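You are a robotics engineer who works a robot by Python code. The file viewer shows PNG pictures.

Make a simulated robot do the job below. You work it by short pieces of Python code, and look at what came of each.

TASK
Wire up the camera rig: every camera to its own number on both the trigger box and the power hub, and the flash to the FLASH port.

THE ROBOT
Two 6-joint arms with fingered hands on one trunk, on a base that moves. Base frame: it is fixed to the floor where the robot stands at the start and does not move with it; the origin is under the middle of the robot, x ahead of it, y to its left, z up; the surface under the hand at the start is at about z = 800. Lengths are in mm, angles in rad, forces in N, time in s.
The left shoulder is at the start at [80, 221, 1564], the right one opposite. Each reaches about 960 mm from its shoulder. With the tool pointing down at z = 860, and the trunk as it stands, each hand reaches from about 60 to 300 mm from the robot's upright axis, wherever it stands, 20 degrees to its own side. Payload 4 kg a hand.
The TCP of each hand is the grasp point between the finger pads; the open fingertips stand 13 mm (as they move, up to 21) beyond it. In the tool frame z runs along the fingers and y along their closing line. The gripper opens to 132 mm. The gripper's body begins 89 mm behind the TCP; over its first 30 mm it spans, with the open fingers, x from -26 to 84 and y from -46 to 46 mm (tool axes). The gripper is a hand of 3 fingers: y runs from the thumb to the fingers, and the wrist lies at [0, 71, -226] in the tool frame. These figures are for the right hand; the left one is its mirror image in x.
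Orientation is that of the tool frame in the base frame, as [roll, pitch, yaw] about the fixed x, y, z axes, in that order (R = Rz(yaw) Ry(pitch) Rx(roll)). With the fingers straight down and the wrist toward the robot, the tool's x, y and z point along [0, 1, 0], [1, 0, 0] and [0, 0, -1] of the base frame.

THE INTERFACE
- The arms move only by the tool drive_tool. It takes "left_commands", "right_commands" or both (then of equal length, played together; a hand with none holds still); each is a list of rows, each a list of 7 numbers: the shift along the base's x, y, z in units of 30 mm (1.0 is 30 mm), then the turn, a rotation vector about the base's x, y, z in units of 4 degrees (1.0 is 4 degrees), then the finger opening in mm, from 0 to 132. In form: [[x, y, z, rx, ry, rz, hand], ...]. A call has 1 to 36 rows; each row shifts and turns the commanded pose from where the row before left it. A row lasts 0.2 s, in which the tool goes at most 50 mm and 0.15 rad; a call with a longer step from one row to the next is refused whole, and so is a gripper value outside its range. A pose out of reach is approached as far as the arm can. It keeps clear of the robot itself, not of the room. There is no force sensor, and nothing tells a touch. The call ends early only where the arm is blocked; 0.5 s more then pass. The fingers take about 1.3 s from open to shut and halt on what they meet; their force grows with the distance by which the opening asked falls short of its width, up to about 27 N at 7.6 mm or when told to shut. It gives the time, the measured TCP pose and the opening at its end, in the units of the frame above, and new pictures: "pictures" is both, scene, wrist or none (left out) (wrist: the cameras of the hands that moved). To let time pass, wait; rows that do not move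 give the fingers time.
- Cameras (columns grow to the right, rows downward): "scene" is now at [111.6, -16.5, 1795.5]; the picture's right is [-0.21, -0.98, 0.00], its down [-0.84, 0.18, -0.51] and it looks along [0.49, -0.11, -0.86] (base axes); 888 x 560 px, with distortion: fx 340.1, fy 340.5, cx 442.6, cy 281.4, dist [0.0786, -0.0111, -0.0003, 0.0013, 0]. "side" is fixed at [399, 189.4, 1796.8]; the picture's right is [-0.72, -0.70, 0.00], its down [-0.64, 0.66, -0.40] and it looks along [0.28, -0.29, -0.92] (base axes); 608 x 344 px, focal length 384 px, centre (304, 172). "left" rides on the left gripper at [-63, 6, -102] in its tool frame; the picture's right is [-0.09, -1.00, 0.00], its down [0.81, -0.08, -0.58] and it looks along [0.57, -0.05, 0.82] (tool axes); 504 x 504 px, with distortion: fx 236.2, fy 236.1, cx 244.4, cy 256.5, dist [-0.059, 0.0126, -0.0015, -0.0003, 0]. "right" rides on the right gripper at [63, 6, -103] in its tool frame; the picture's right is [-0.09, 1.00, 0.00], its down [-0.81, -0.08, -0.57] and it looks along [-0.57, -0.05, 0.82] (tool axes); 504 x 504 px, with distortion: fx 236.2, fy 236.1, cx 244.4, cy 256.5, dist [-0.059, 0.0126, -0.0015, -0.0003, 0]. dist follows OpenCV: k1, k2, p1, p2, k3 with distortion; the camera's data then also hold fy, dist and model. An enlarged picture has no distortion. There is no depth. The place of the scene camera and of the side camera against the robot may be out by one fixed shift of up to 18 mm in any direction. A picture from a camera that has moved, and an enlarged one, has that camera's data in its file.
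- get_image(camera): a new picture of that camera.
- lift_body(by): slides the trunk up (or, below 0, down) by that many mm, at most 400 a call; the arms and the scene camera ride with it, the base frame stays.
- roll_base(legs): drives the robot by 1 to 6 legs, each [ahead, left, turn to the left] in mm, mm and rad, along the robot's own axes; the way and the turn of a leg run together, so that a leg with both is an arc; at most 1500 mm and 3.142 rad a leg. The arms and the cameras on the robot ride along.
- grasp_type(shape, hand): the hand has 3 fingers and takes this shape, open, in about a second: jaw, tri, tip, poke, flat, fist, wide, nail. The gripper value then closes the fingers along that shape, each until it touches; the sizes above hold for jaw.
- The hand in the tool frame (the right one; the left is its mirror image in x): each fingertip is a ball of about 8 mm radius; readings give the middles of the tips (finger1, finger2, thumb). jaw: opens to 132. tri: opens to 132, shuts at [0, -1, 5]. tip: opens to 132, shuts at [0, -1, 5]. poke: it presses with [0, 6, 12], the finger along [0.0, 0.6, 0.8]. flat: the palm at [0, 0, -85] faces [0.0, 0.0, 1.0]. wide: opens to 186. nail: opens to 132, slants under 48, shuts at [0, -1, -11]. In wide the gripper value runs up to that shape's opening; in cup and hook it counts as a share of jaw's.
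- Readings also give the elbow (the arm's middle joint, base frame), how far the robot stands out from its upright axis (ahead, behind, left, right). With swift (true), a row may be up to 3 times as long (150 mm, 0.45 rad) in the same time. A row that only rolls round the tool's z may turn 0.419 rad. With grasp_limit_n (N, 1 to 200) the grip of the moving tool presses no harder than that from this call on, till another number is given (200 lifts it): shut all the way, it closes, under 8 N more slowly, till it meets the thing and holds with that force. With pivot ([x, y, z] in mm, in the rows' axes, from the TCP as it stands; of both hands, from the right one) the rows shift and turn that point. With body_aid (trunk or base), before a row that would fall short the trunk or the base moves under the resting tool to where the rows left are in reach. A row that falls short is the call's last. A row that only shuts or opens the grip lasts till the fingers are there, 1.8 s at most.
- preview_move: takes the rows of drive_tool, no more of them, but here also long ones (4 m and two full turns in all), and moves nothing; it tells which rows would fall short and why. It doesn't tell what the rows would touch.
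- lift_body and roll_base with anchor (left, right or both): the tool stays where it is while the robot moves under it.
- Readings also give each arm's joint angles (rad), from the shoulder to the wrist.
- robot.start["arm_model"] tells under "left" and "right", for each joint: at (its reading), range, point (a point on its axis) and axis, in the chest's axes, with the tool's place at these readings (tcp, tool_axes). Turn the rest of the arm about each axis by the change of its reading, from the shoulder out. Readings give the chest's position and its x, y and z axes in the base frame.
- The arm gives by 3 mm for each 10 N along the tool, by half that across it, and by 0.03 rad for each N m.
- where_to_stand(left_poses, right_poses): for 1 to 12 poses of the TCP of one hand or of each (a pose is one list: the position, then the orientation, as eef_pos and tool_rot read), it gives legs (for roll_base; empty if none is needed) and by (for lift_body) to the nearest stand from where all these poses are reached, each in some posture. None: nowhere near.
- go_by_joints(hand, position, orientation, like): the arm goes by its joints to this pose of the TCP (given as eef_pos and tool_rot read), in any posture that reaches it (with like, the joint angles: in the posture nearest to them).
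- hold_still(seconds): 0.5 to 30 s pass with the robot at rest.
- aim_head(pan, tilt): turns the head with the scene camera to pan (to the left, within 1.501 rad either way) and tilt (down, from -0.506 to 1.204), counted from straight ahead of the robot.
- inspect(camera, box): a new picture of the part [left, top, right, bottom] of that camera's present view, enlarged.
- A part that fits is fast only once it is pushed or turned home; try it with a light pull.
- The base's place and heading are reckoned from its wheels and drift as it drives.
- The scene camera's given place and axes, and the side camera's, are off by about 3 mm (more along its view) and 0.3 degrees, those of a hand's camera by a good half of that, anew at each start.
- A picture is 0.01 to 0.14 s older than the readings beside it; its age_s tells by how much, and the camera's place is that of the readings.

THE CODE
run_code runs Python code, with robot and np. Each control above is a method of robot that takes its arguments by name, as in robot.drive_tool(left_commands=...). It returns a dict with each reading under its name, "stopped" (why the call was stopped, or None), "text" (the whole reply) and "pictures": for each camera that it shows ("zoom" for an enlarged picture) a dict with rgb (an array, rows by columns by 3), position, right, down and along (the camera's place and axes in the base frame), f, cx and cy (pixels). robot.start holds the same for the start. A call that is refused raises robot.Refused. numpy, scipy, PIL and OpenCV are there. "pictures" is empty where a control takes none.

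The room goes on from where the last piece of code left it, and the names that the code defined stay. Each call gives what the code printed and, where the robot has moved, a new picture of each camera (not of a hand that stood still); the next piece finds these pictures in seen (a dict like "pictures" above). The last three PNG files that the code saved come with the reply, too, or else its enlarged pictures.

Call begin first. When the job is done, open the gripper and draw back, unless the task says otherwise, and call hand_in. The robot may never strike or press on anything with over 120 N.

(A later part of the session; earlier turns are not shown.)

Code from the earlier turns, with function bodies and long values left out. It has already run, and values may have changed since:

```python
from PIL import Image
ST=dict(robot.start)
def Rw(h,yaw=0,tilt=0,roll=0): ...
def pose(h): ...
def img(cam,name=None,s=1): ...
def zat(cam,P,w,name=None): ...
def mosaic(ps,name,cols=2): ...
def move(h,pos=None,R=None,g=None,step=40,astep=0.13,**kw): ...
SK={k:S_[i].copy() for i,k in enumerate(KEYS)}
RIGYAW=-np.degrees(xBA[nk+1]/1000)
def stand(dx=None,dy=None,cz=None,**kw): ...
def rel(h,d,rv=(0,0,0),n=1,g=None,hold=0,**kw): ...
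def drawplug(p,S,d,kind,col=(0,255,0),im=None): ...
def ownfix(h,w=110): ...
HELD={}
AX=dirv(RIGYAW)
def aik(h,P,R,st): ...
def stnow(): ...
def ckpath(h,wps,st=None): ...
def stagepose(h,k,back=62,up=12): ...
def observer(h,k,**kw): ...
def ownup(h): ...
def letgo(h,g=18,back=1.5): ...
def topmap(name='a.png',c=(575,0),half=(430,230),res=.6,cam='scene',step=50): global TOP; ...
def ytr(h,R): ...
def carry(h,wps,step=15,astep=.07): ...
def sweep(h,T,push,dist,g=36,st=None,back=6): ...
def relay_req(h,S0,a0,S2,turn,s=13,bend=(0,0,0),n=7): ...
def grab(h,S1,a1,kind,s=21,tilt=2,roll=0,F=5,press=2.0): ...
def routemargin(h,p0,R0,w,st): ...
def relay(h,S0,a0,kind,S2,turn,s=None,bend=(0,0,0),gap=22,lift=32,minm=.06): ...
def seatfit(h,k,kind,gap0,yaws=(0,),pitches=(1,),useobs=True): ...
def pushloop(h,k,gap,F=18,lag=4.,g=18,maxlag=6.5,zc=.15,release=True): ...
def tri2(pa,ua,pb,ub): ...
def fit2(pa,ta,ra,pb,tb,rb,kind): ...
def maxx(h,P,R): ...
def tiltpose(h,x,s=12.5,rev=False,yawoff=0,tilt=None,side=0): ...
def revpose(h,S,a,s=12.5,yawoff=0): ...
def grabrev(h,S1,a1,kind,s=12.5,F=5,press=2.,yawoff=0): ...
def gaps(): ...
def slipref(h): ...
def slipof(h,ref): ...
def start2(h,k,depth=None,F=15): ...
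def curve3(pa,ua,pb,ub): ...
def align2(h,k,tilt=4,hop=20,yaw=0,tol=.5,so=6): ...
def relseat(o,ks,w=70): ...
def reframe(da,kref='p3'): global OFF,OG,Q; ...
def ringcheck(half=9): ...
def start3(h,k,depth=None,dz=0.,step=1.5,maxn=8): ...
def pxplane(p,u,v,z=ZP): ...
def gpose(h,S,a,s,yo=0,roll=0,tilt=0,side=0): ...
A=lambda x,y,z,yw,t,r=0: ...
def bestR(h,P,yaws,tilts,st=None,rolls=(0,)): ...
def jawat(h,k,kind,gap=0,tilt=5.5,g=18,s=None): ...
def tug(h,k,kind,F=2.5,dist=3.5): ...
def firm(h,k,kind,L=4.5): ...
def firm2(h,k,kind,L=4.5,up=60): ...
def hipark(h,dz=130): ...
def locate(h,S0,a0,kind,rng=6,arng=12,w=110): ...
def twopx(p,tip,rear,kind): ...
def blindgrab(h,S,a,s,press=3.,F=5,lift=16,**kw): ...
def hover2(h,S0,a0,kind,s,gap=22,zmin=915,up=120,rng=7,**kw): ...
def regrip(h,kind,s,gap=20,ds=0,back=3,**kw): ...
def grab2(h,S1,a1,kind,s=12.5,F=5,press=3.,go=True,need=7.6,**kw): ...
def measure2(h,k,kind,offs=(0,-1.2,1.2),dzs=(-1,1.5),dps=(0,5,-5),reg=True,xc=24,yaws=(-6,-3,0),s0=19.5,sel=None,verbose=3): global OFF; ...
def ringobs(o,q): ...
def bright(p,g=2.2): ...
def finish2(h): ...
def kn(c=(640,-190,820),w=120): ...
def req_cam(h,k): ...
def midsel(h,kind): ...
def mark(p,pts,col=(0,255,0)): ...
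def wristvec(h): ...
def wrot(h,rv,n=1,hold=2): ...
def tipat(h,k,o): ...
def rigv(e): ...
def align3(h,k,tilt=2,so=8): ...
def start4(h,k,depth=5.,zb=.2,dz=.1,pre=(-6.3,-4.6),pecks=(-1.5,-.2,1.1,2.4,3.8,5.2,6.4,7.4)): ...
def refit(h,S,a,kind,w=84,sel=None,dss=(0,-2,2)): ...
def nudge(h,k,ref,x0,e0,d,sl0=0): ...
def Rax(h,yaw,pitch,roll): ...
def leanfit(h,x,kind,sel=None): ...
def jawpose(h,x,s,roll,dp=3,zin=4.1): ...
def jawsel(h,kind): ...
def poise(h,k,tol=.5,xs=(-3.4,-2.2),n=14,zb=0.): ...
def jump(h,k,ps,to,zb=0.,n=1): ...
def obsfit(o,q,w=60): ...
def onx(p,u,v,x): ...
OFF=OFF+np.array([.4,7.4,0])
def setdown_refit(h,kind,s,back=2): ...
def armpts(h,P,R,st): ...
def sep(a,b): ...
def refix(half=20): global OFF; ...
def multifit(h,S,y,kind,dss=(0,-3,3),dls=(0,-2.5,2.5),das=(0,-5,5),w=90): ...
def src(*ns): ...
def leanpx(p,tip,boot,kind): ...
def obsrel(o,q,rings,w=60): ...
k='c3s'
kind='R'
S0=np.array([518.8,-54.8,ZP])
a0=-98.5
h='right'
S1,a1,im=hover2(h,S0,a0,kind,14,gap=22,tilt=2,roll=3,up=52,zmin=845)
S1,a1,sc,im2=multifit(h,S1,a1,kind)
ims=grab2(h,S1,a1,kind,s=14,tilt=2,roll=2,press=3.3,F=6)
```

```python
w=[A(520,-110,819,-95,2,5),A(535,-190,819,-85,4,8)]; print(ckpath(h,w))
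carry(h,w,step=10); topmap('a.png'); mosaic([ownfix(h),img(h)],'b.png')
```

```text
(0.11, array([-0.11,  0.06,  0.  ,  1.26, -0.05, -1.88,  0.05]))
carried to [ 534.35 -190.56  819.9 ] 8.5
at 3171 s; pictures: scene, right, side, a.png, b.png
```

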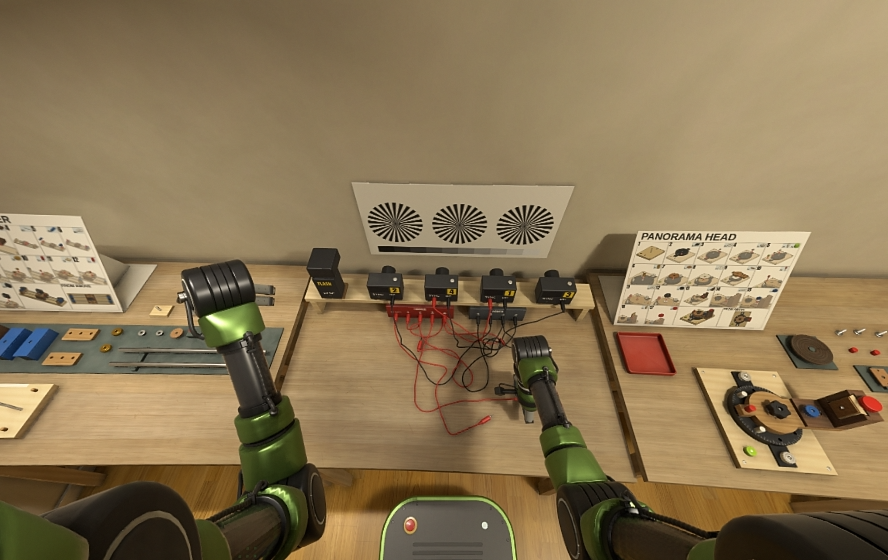

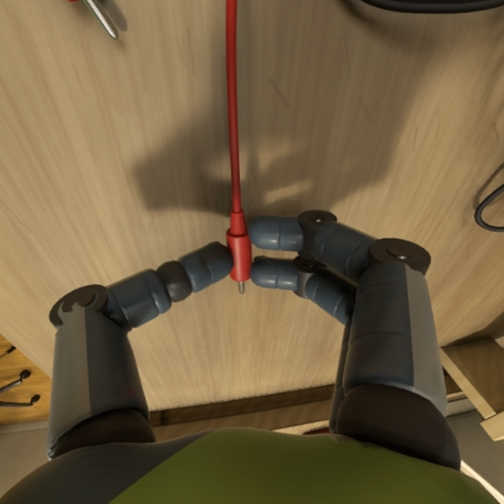

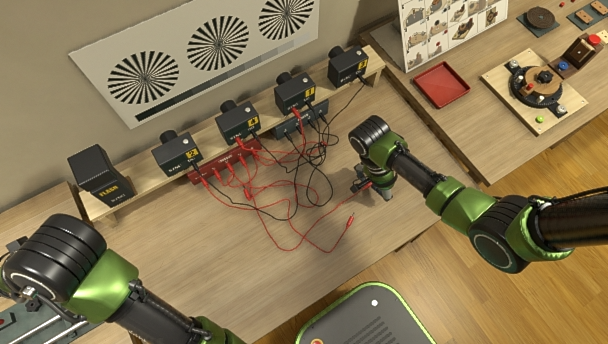

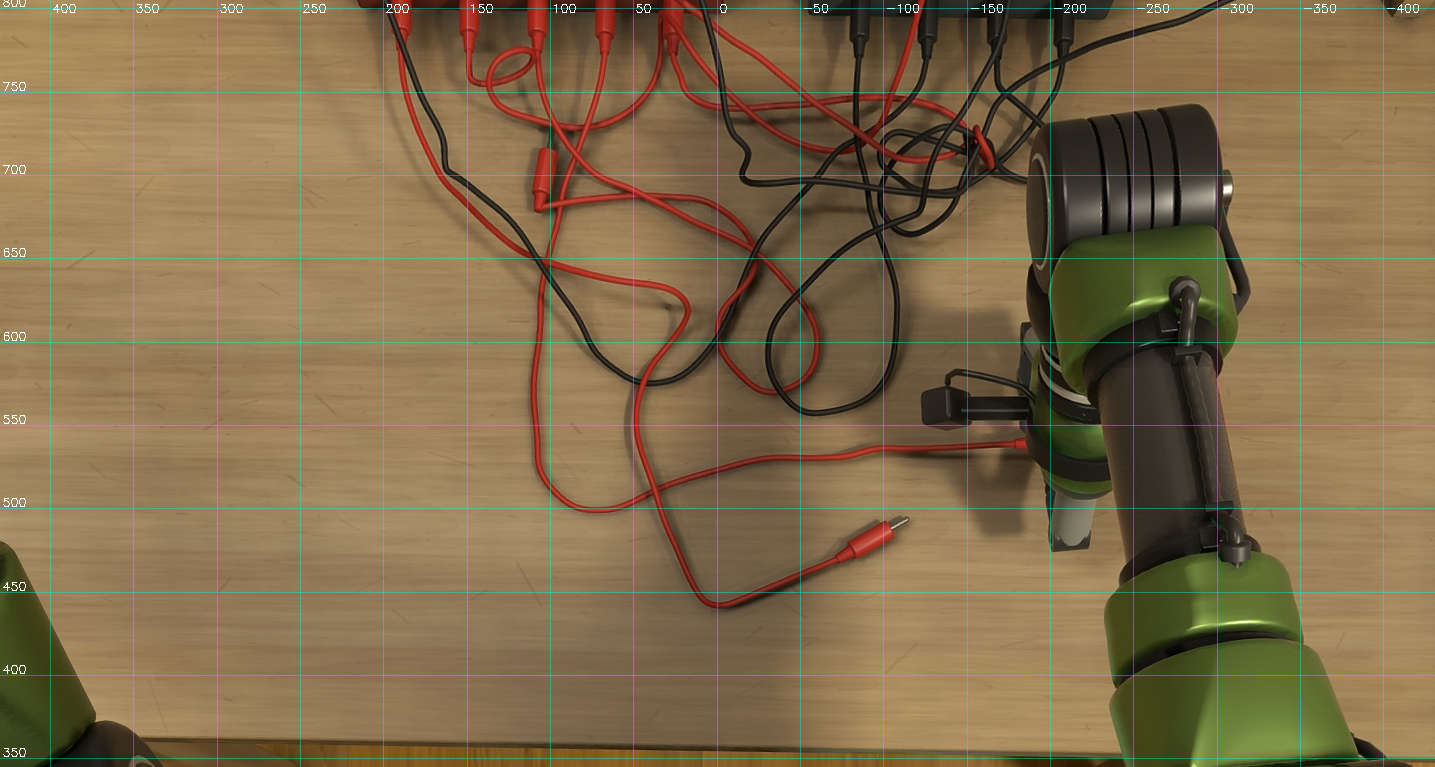

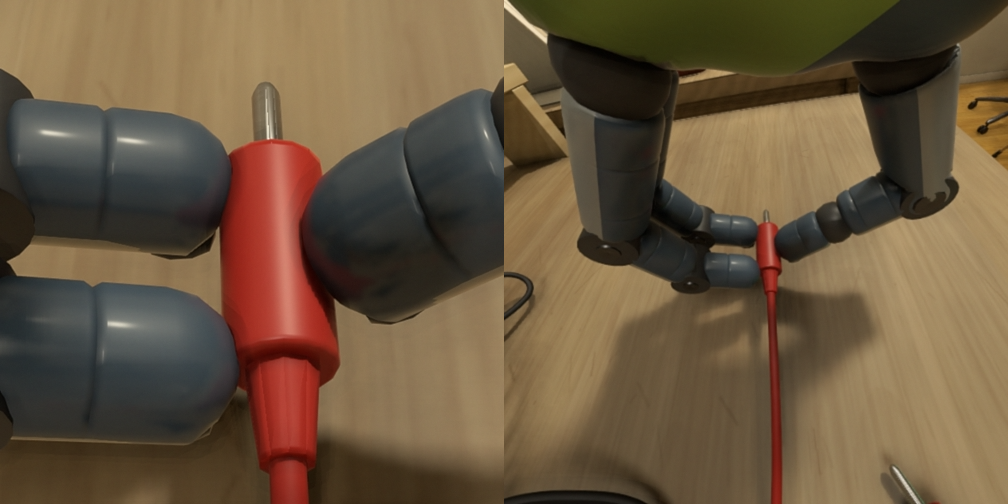

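```python
w=[A(545,-250,835,-84,8,10),A(590,-295,860,-82,10,12)]; print(ckpath(h,w))
carry(h,w,step=10); topmap('a.png'); mosaic([ownfix(h),img(h)],'b.png')
```

```text
(0.12, array([ 0.1 ,  0.13,  0.  ,  1.3 , -0.25, -1.87, -0.18]))
carried to [ 589.03 -295.4   858.1 ] 7.7
at 3175 s; pictures: scene, right, side, a.png, b.png
```

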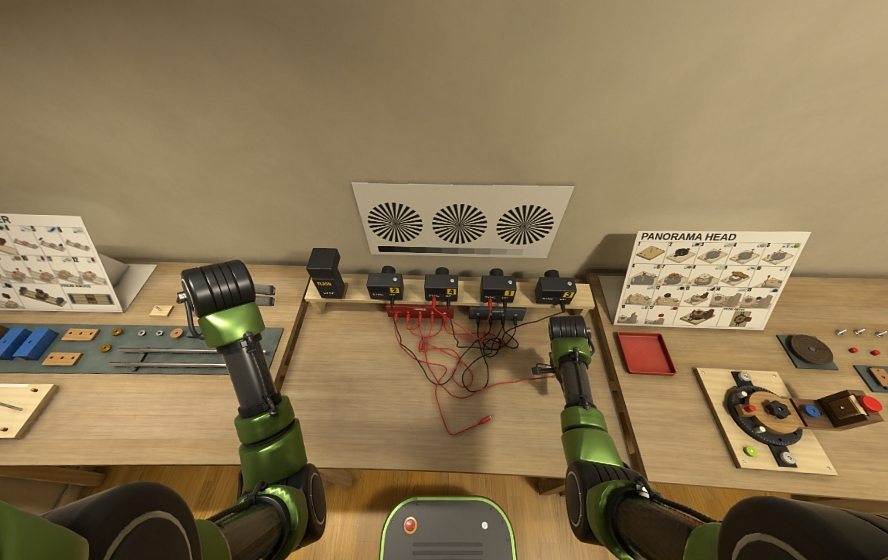

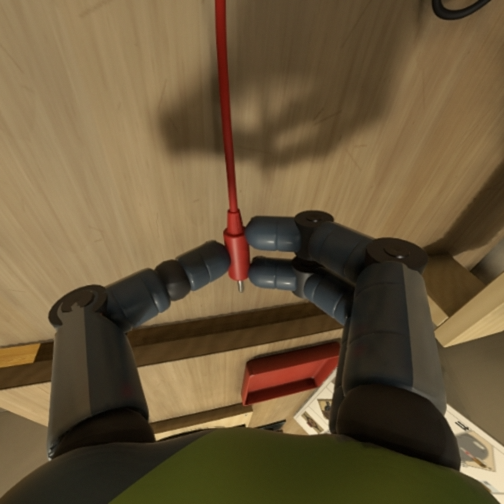

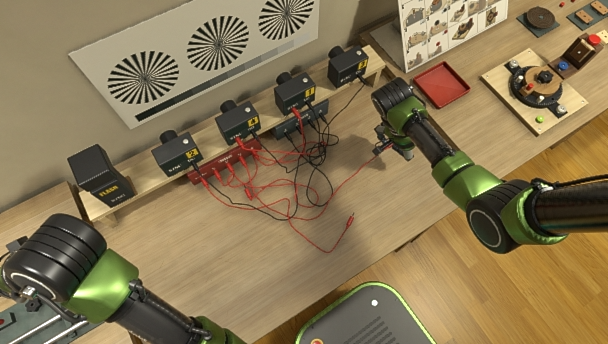

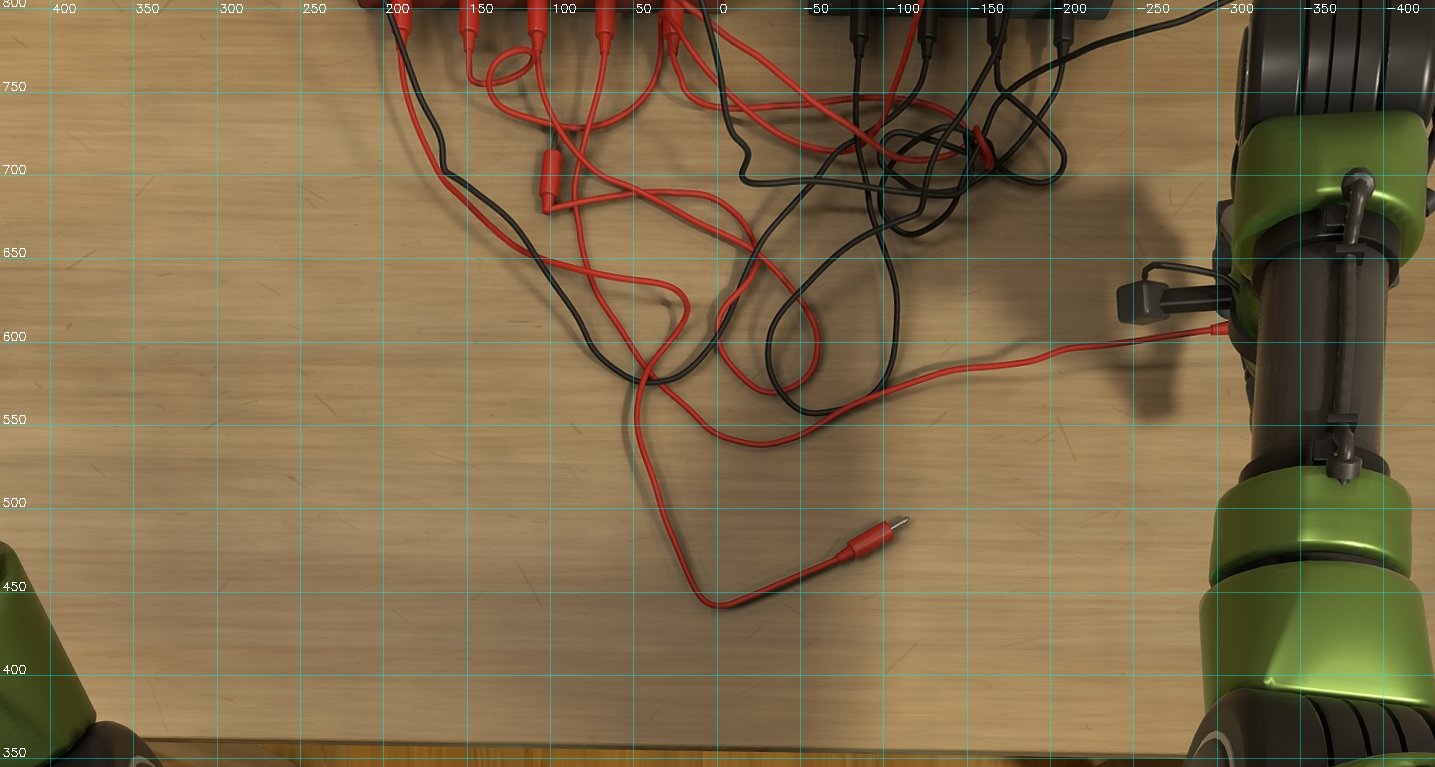

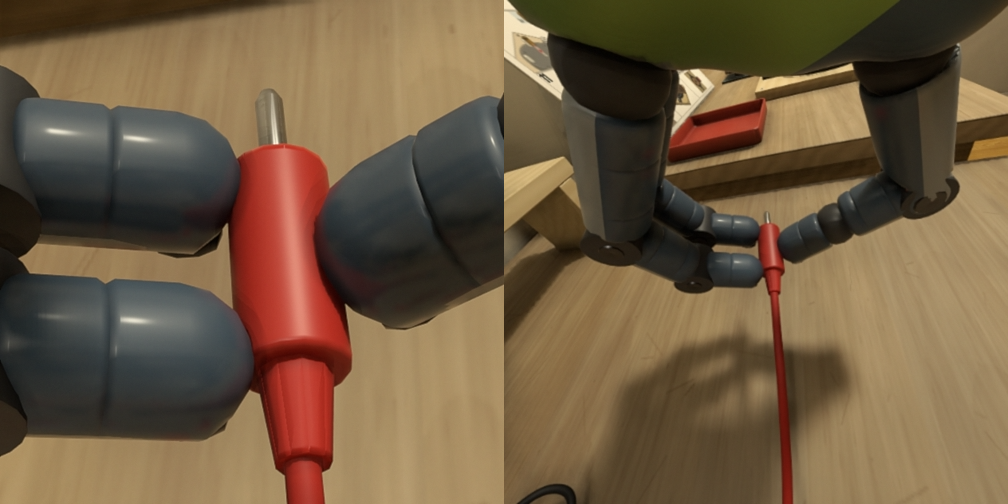

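```python
for cz in (1550,1530,1510,1490,1460):
    st=np.array([112,9,cz],float)
    print(cz,[round(float(aik(h,*a,st)[0]),2) for a in (A(590,-295,860,-82,10,12),A(610,-300,800,-78,2,-1.5),A(610,-300,830,-78,2,-1.5),A(660,-330,850,-65,5,5),A(690,-350,800,-55,2,-1.5),A(690,-350,830,-55,2,-1.5),A(690,-330,800,-30,2,-1.5))])
print(stnow())
```

```text
1550 [0.14, -0.2, 0.15, 0.19, -0.44, -0.34, -0.33]
1530 [0.08, 0.09, 0.08, 0.21, -0.38, -0.28, -0.26]
1510 [0.02, 0.13, 0.0, 0.14, -0.31, -0.21, -0.06]
1490 [-0.04, 0.04, -0.07, 0.08, -0.25, 0.05, 0.1]
1460 [-0.12, -0.07, -0.16, -0.01, 0.05, 0.15, 0.23]
[ 112.36    9.26 1549.  ]
at 3175 s; pictures: none, as the robot has not moved
```

```python
stand(cz=1526); carry(h,[A(608,-300,815,-78,2,-1.5)],step=8)
S1,a1,im=setdown_refit(h,kind,14); 
ims=grab2(h,S1,a1,kind,s=14,tilt=1.5,roll=0,press=3.6,F=6); mosaic([im]+ims,'a.png',2)
```

```text
base [112.36   9.26   0.03] chest [ 112.26   10.48 1528.5 ]
carried to [ 609.22 -299.82  814.2 ] 7.8
refit [ 609.16 -312.32  806.11  -79.72   -0.  ] 1.19
grab [ 609.64 -311.76  806.1 ] -80.1 0.93 0.98 [ -1.21   1.87 -15.25]
grab [ 608.59 -312.44  806.1 ] -80.1 0.96 0.95 [ 0.4  -0.04 -6.25]
down [ 606.98 -297.9   797.1 ]
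shut [ 606.79 -297.95  796.7 ] 9.9
gap 9.9
at 3187 s; pictures: scene, right, left, side, a.png
```

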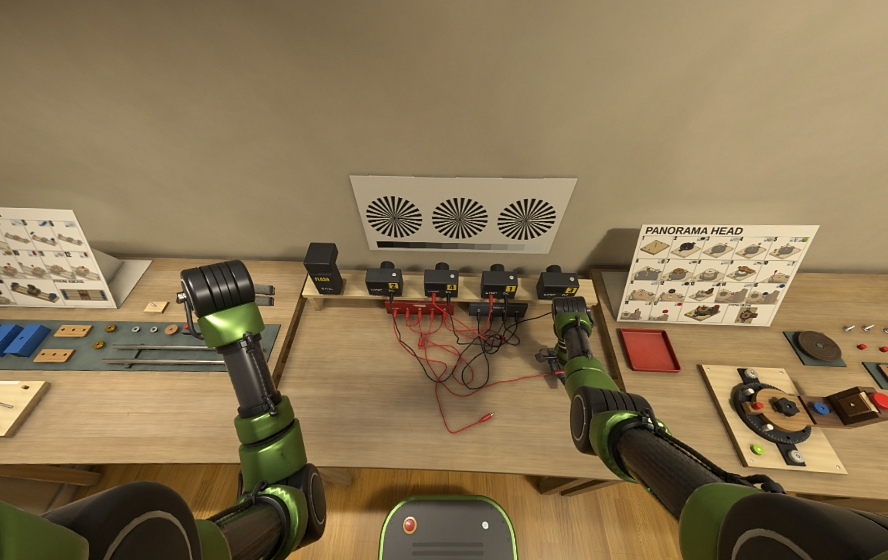

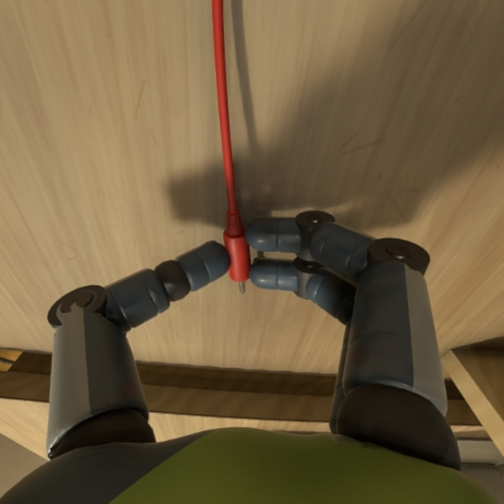

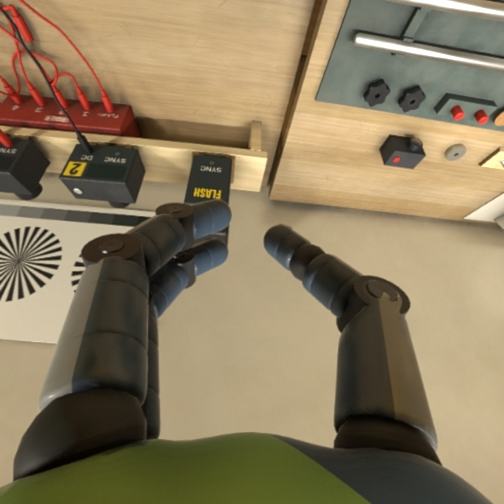

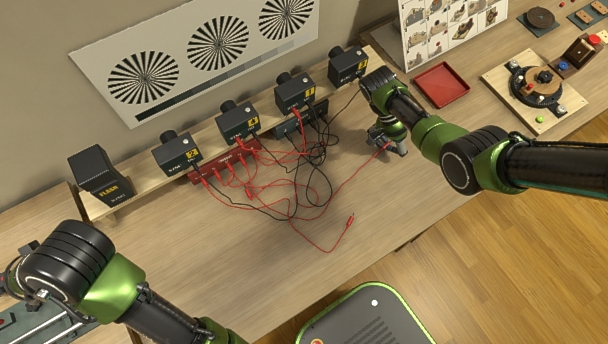

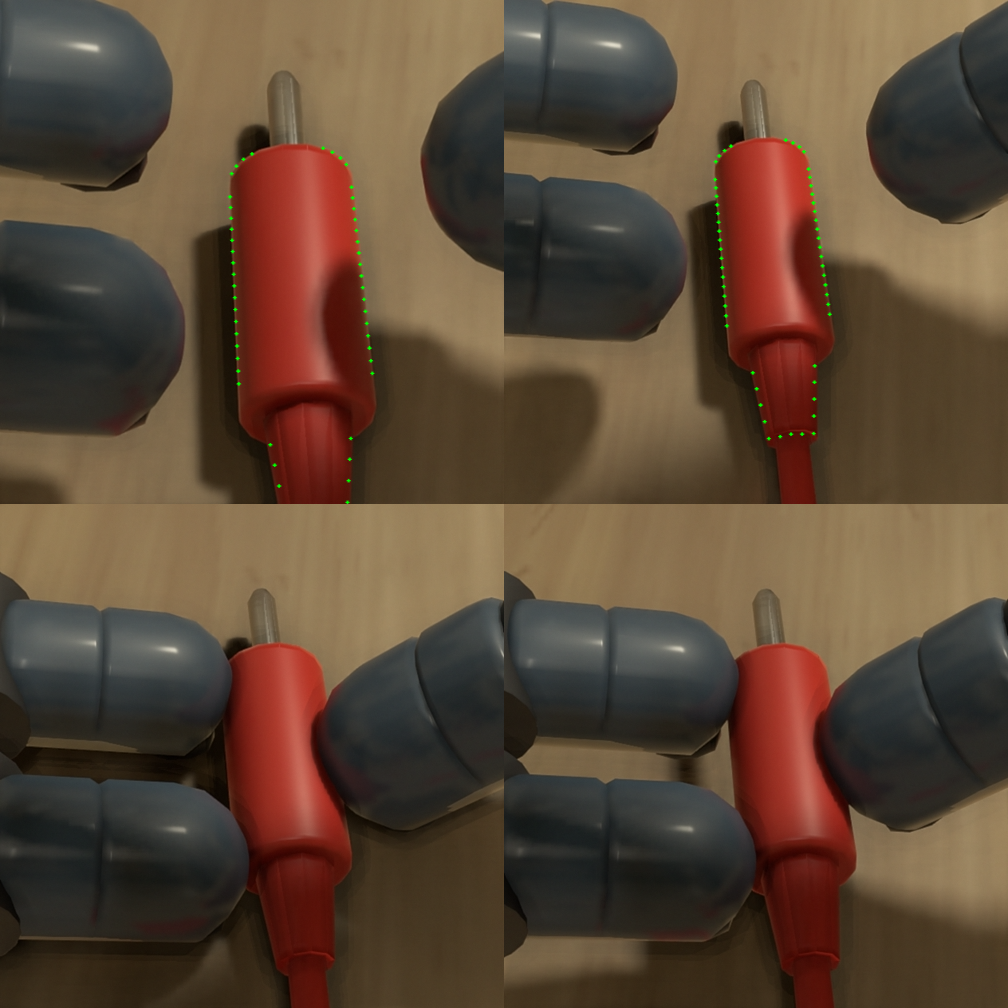

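```python
def creep(h,w,step=8,gmin=7.6):
    for a,b in w:
        r=move(h,a,b,step=step,astep=.05); print(pose(h)[0].round(0),ST[h+'_finger_gap'])
        if ST[h+'_finger_gap']<gmin or r.get('off'): print('stop'); return False
    return True
w=[A(620,-300,850,-76,6,6),A(645,-315,875,-72,8,8),A(665,-330,890,-66,8,8),A(680,-342,900,-60,8,8)]; print(ckpath(h,w),[maxx(h,*a) for a in w])
creep(h,w); topmap('a.png'); mosaic([ownfix(h),img(h)],'b.png')
```

```text
(0.07, array([ 0.16,  0.38,  0.  ,  1.13, -0.45, -1.87, -0.68])) [np.float64(678.0), np.float64(701.0), np.float64(720.0), np.float64(734.0)]
[ 619. -298.  849.] 9.9
[ 645. -317.  874.] 9.9
[ 665. -331.  891.] 9.9
[ 679. -341.  900.] 9.8
at 3193 s; pictures: scene, right, side, a.png, b.png
```

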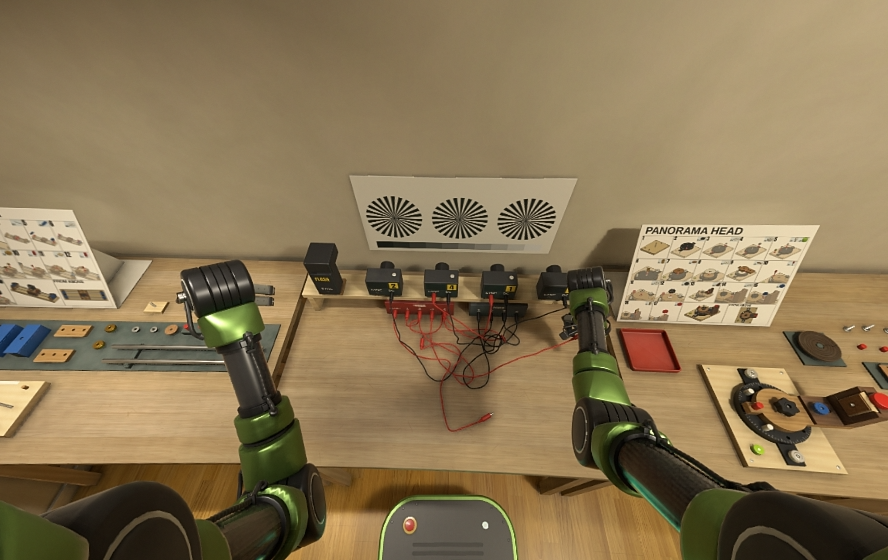

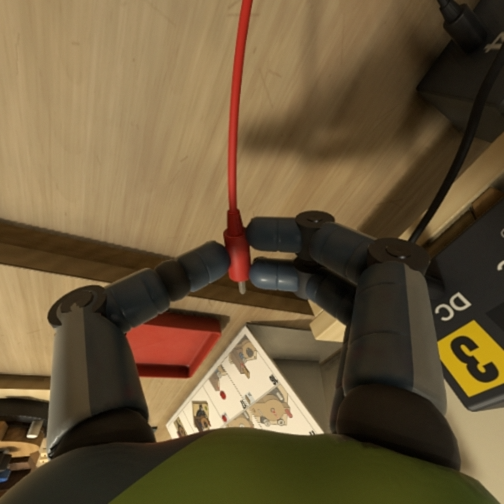

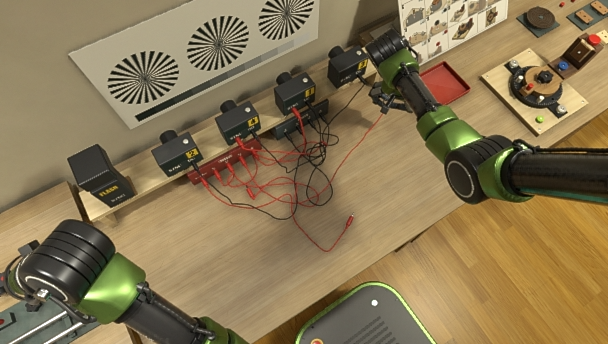

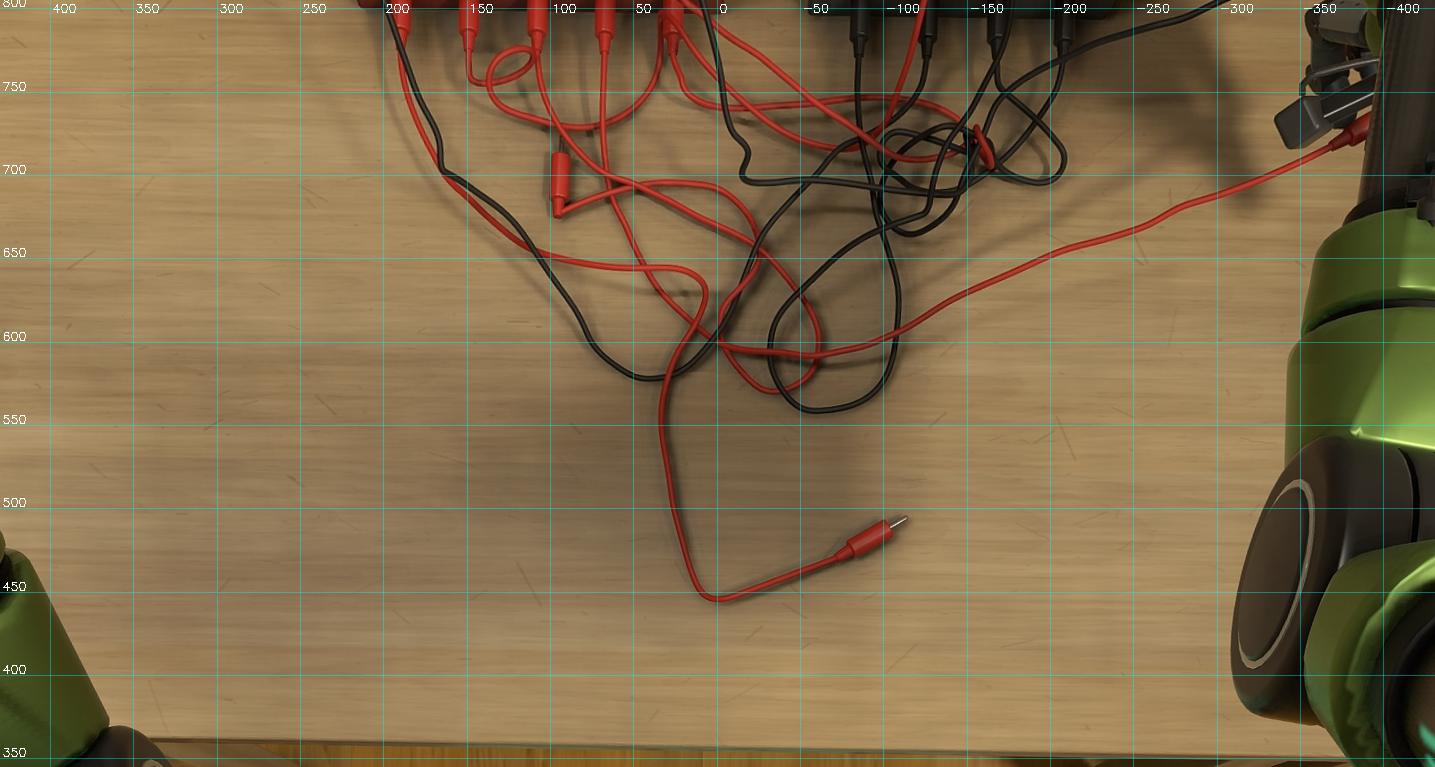

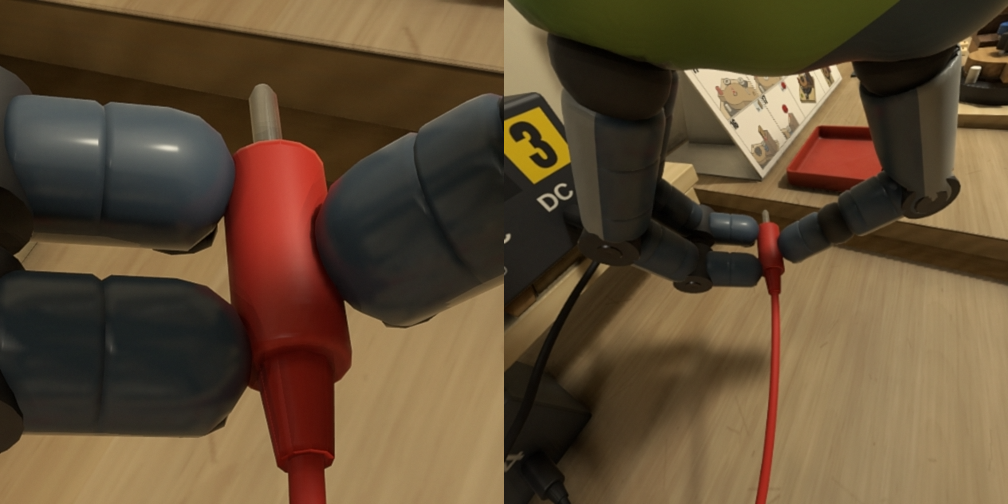

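```python
ok=creep(h,[A(686,-358,925,-60,10,10)])
stand(cz=1485)
P,R=stagepose(h,k,up=5,back=32); print(P,ytr(h,R)); R=Rw(h,RIGYAW+10,3,0)
w=[A(700,-320,905,-40,6,6),A(715,-295,920,-15,4,2),(P,R)]; print(ckpath(h,w),[maxx(h,*a) for a in w])
if ok and creep(h,w): observer(h,k,dz=80,cx=700)
mosaic([ownfix(h),img(h),img('left')],'b.png',3)
```

```text
[ 686. -358.  924.] 9.8
base [112.36   9.26   0.03] chest [ 112.38    9.99 1487.4 ]
[ 726.61 -276.41  924.94] (np.float64(1.6981488000063103), np.float64(3.0000000000000004), np.float64(0.0))
(0.12, array([-0.01,  0.36,  0.  ,  1.33, -0.68, -1.52, -1.73])) [np.float64(749.0), np.float64(749.0), np.float64(737.0)]
[ 700. -321.  904.] 9.8
[ 717. -296.  919.] 9.8
[ 727. -275.  927.] 9.8
obs path 0.18
at 3208 s; pictures: scene, right, left, side, b.png
```

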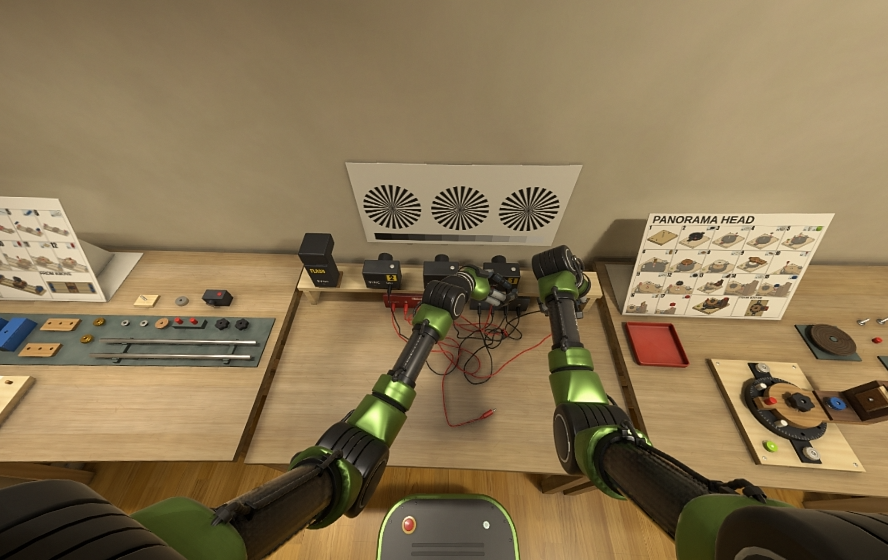

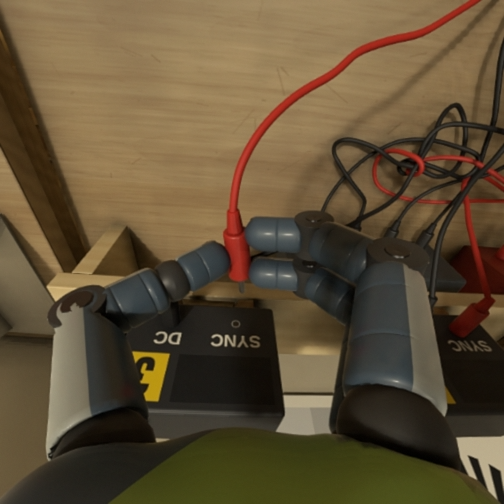

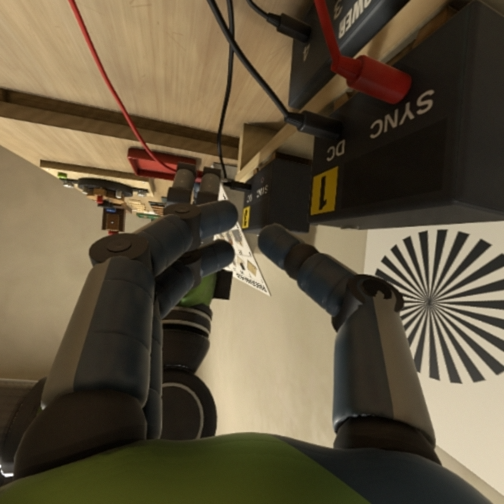

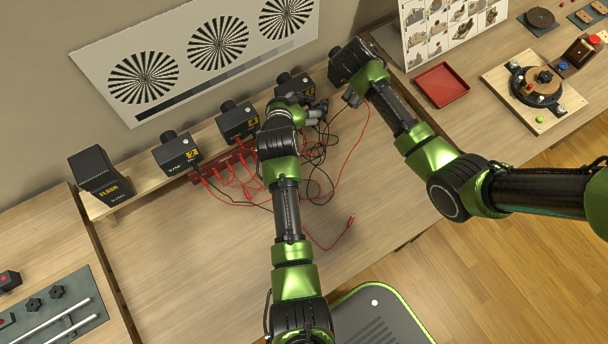

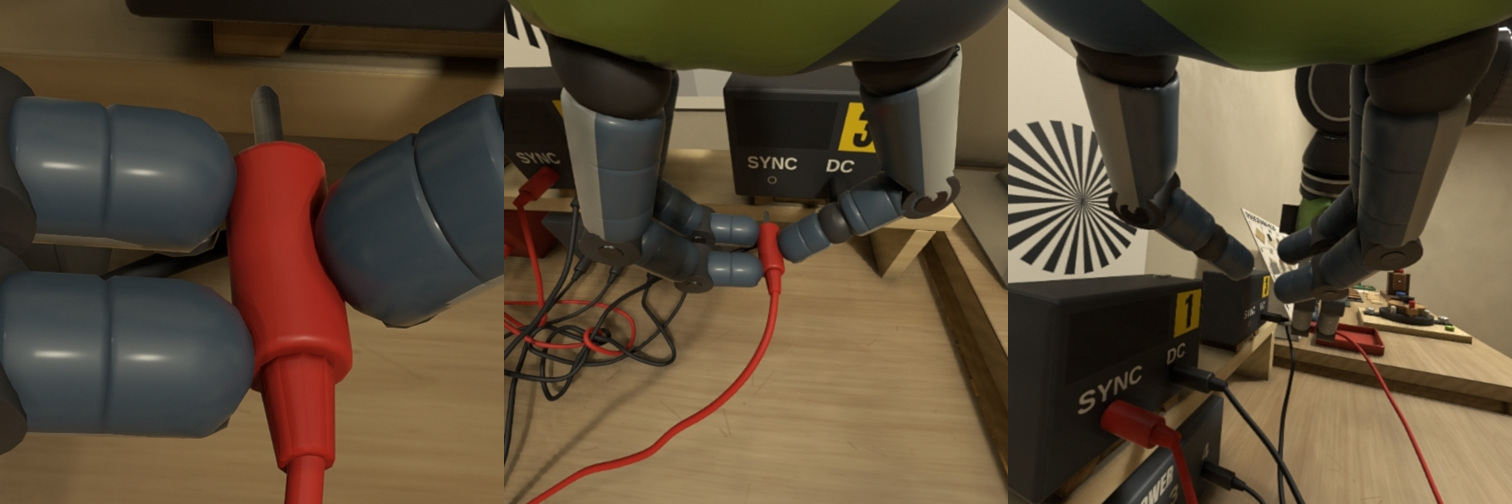

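```python
r=measure2(h,k,kind,s0=14,xc=21,sel=midsel(h,kind)); print(HELD[h]); mosaic(r,'a.png')
```

```text
reg [ 1.06 -3.17  0.51] ['c3s'] [ 1.89 -3.16  1.1 ] ['c3s']
in hand [-13.99  -2.96  -8.11] tip [-27.69  -3.07  -8.01] [8.58 2.66] q 0.88 [0.92 0.87] 0
in hand [-14.05  -2.97  -8.01] tip [-27.75  -3.08  -7.95] [8.6  2.78] q 0.88 [0.92 0.86] 0
in hand [-14.13  -2.98  -8.  ] tip [-27.83  -3.08  -7.97] [8.6  2.91] q 0.95 [0.92 0.73] -1.2
{'kind': 'R', 'S': array([-13.99,  -2.96,  -8.11]), 'd': array([-1.  , -0.01,  0.01])}
at 3208 s; pictures: a.png
```

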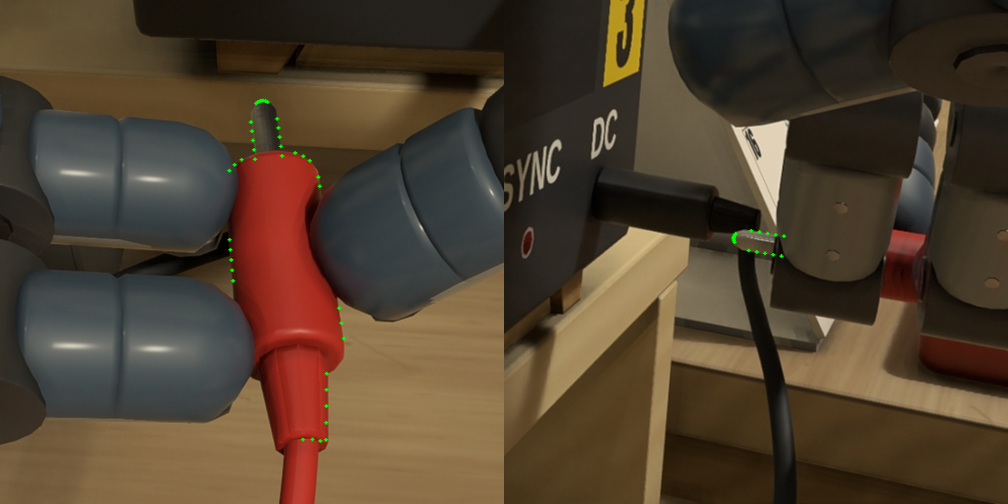

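```python
p0,R0=pose(h); y0,t0,r0=ytr(h,R0); move(h,p0,Rw(h,y0,t0,-3),step=8,astep=.03); rel(h,[0,0,0],hold=2)
align3(h,k,2); ps=poise(h,k)
mosaic([ownup(h), zat('left',SK[k]-OFF-10*AX,60),img(h)],'a.png',3); print(ST[h+'_finger_gap'])
```

```text
align [-41.5    3.11   8.13] [8.73 2.49] hand [-0.4  2.  -3. ]
poise [-7.7 0.6 0.2] [-7.6 0.1 0.1] [-6.4 0.1 -1.1] [-3.4 0.9 1.4] [-1.3 -0.6 0.5] [-3.7 0.0 -0.2] [-2.2 -0.9 0.8] [-2.3 -0.8 -0.3] [-1.8 0.2 -0.5] reg [[0.9, -3.7, 0.3], [0.9, -3.6, 0.3], [1.5, -4.7, 1.1]]
6.9
at 3218 s; pictures: scene, right, side, a.png
```

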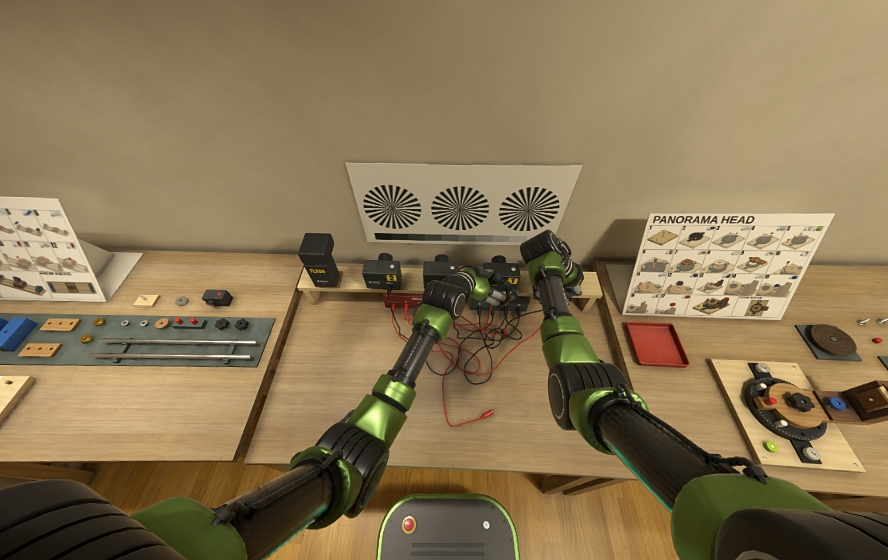

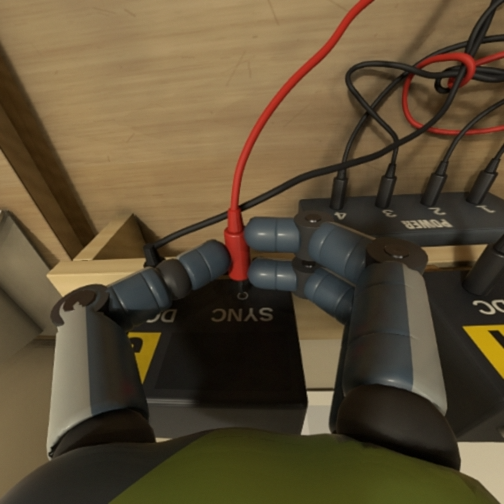

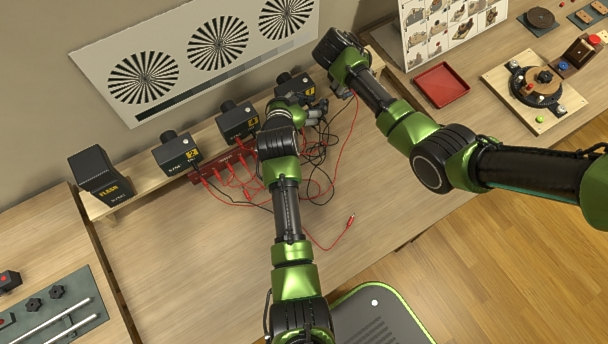

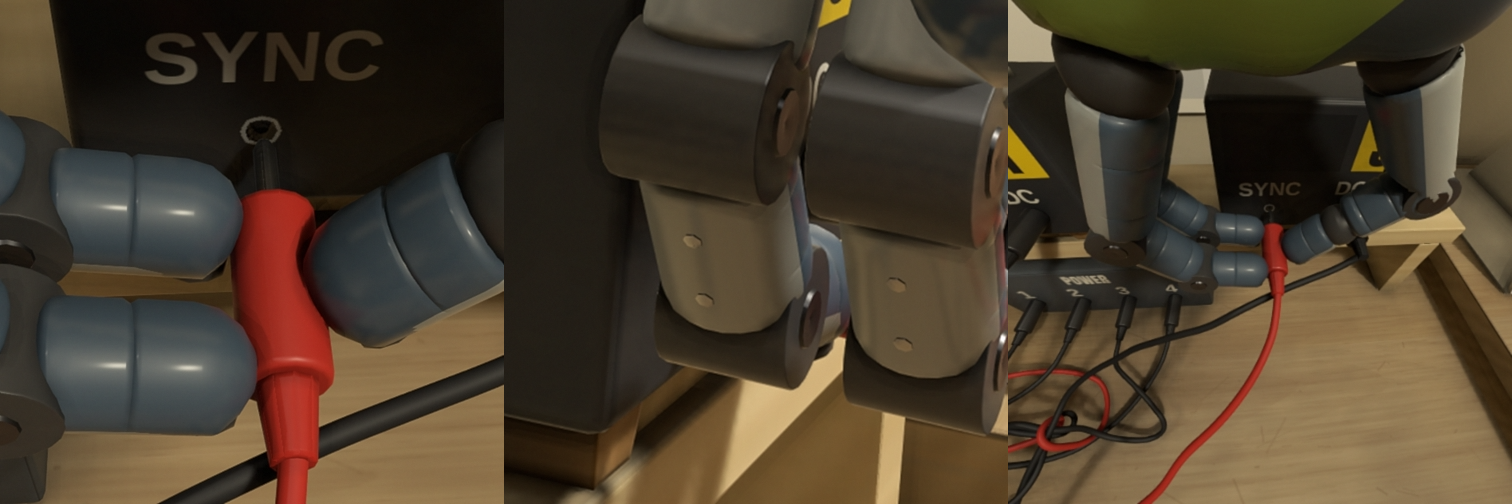

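```python
p=zat(h,pose(h)[0]+pose(h)[1]@HELD[h]['S']-4*AX,100); H=HELD[h]; S=p['tp']+p['tR']@H['S']; d=p['tR']@H['d']
Image.fromarray(np.hstack([ownfix(h)['rgb'] if isinstance(ownfix(h),dict) else ownfix(h),drawplug(p,S,d,'R'),bright(p)])).save('a.png')
print({k_:v for k_,v in ST.items() if 'right' in k_ and ('finger' in k_ or 'thumb' in k_ or 'tip' in k_)})
```

```text
{'right_finger_gap': 6.9, 'right_fingertips': [[12.0, 11.3, -11.2], [-12.1, 9.7, -10.9], [-0.3, -12.8, -11.8]]}
at 3218 s; pictures: a.png
```

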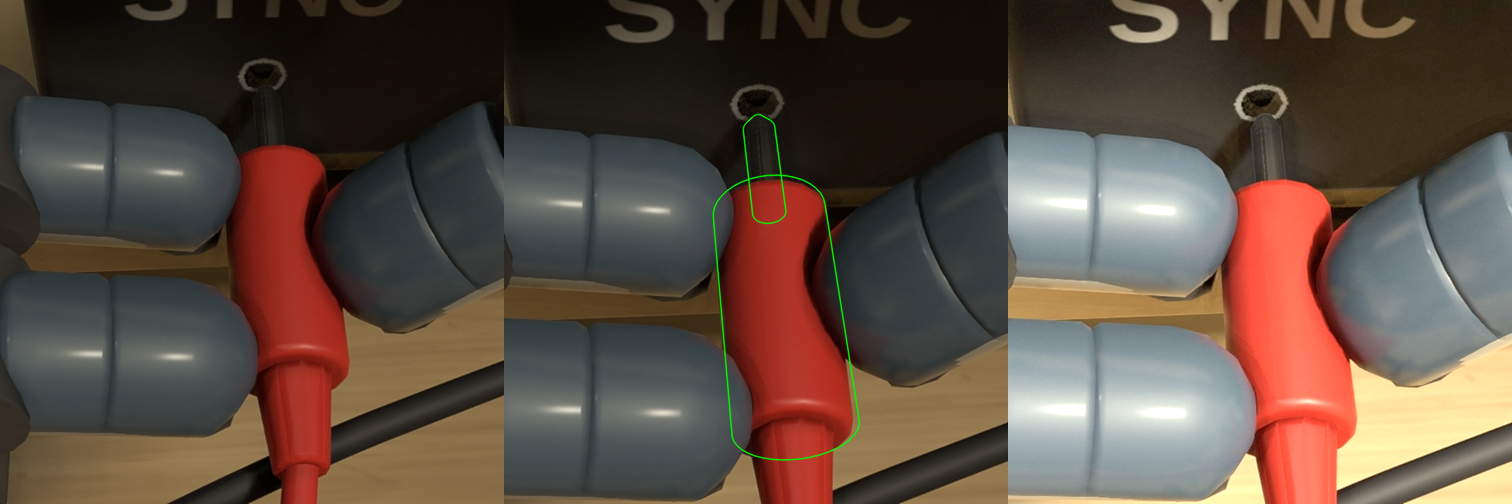

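```python
dep,sl,ims=jump(h,k,ps,5.2,zb=.3)
mosaic([bright(i) if isinstance(i,dict) else i for i in ims],'a.png',2)
```

```text
jump to [ 4.09 -0.7   0.15] slip 0.3 (q 0.99) depth 3.8 gap 7.4
at 3219 s; pictures: scene, right, side, a.png
```

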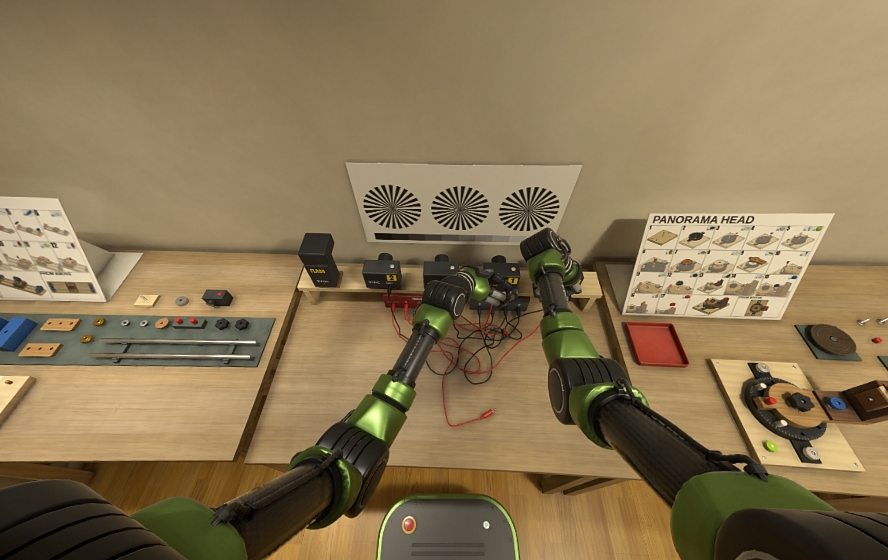

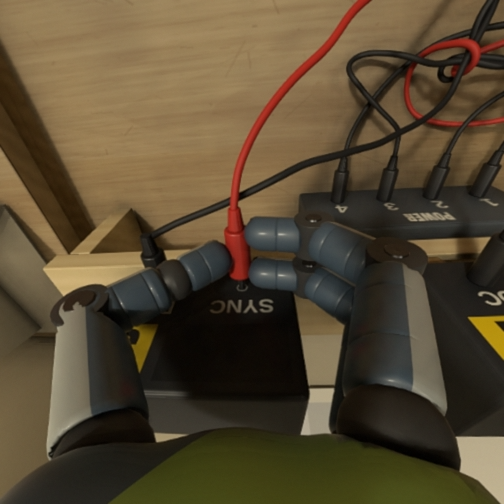

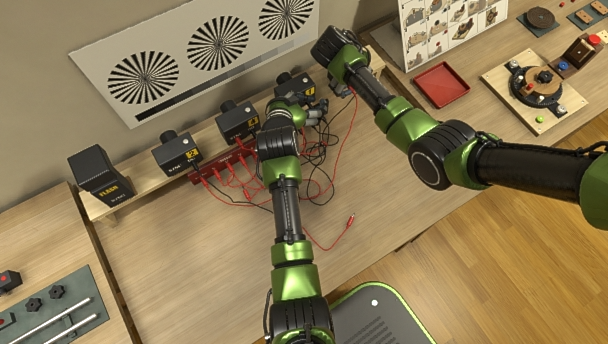

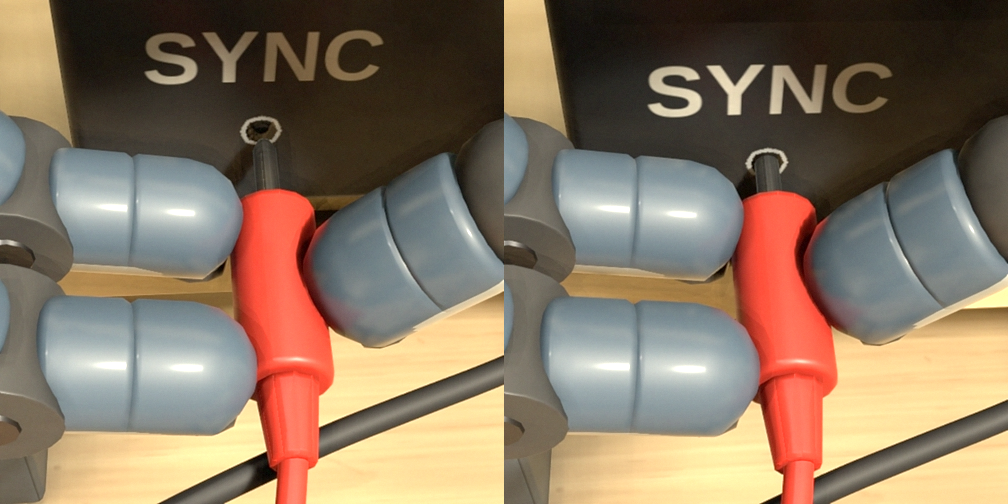

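```python
dep2,sl2,ims=jump(h,k,ps,7.2,zb=.3)
if dep2-sl>3.2:
    letgo(h,back=.5); gap,xs,im2=seatfit(h,k,kind,13.7-(dep2-sl),pitches=(1,6))
    mosaic([bright(i) if isinstance(i,dict) else i for i in ims]+list(im2),'a.png',2)
```

```text
jump to [ 4.84 -0.73  0.36] slip 1.0 (q 0.98) depth 3.8 gap 7.4
seat c3s gap 10.6 lat 1.4 z -1.5 angles [-1.81  6.2 ] tip [ 3.03  1.07 -0.02] q 0.86 sc 1.89 [] []
at 3224 s; pictures: scene, right, side, a.png
```

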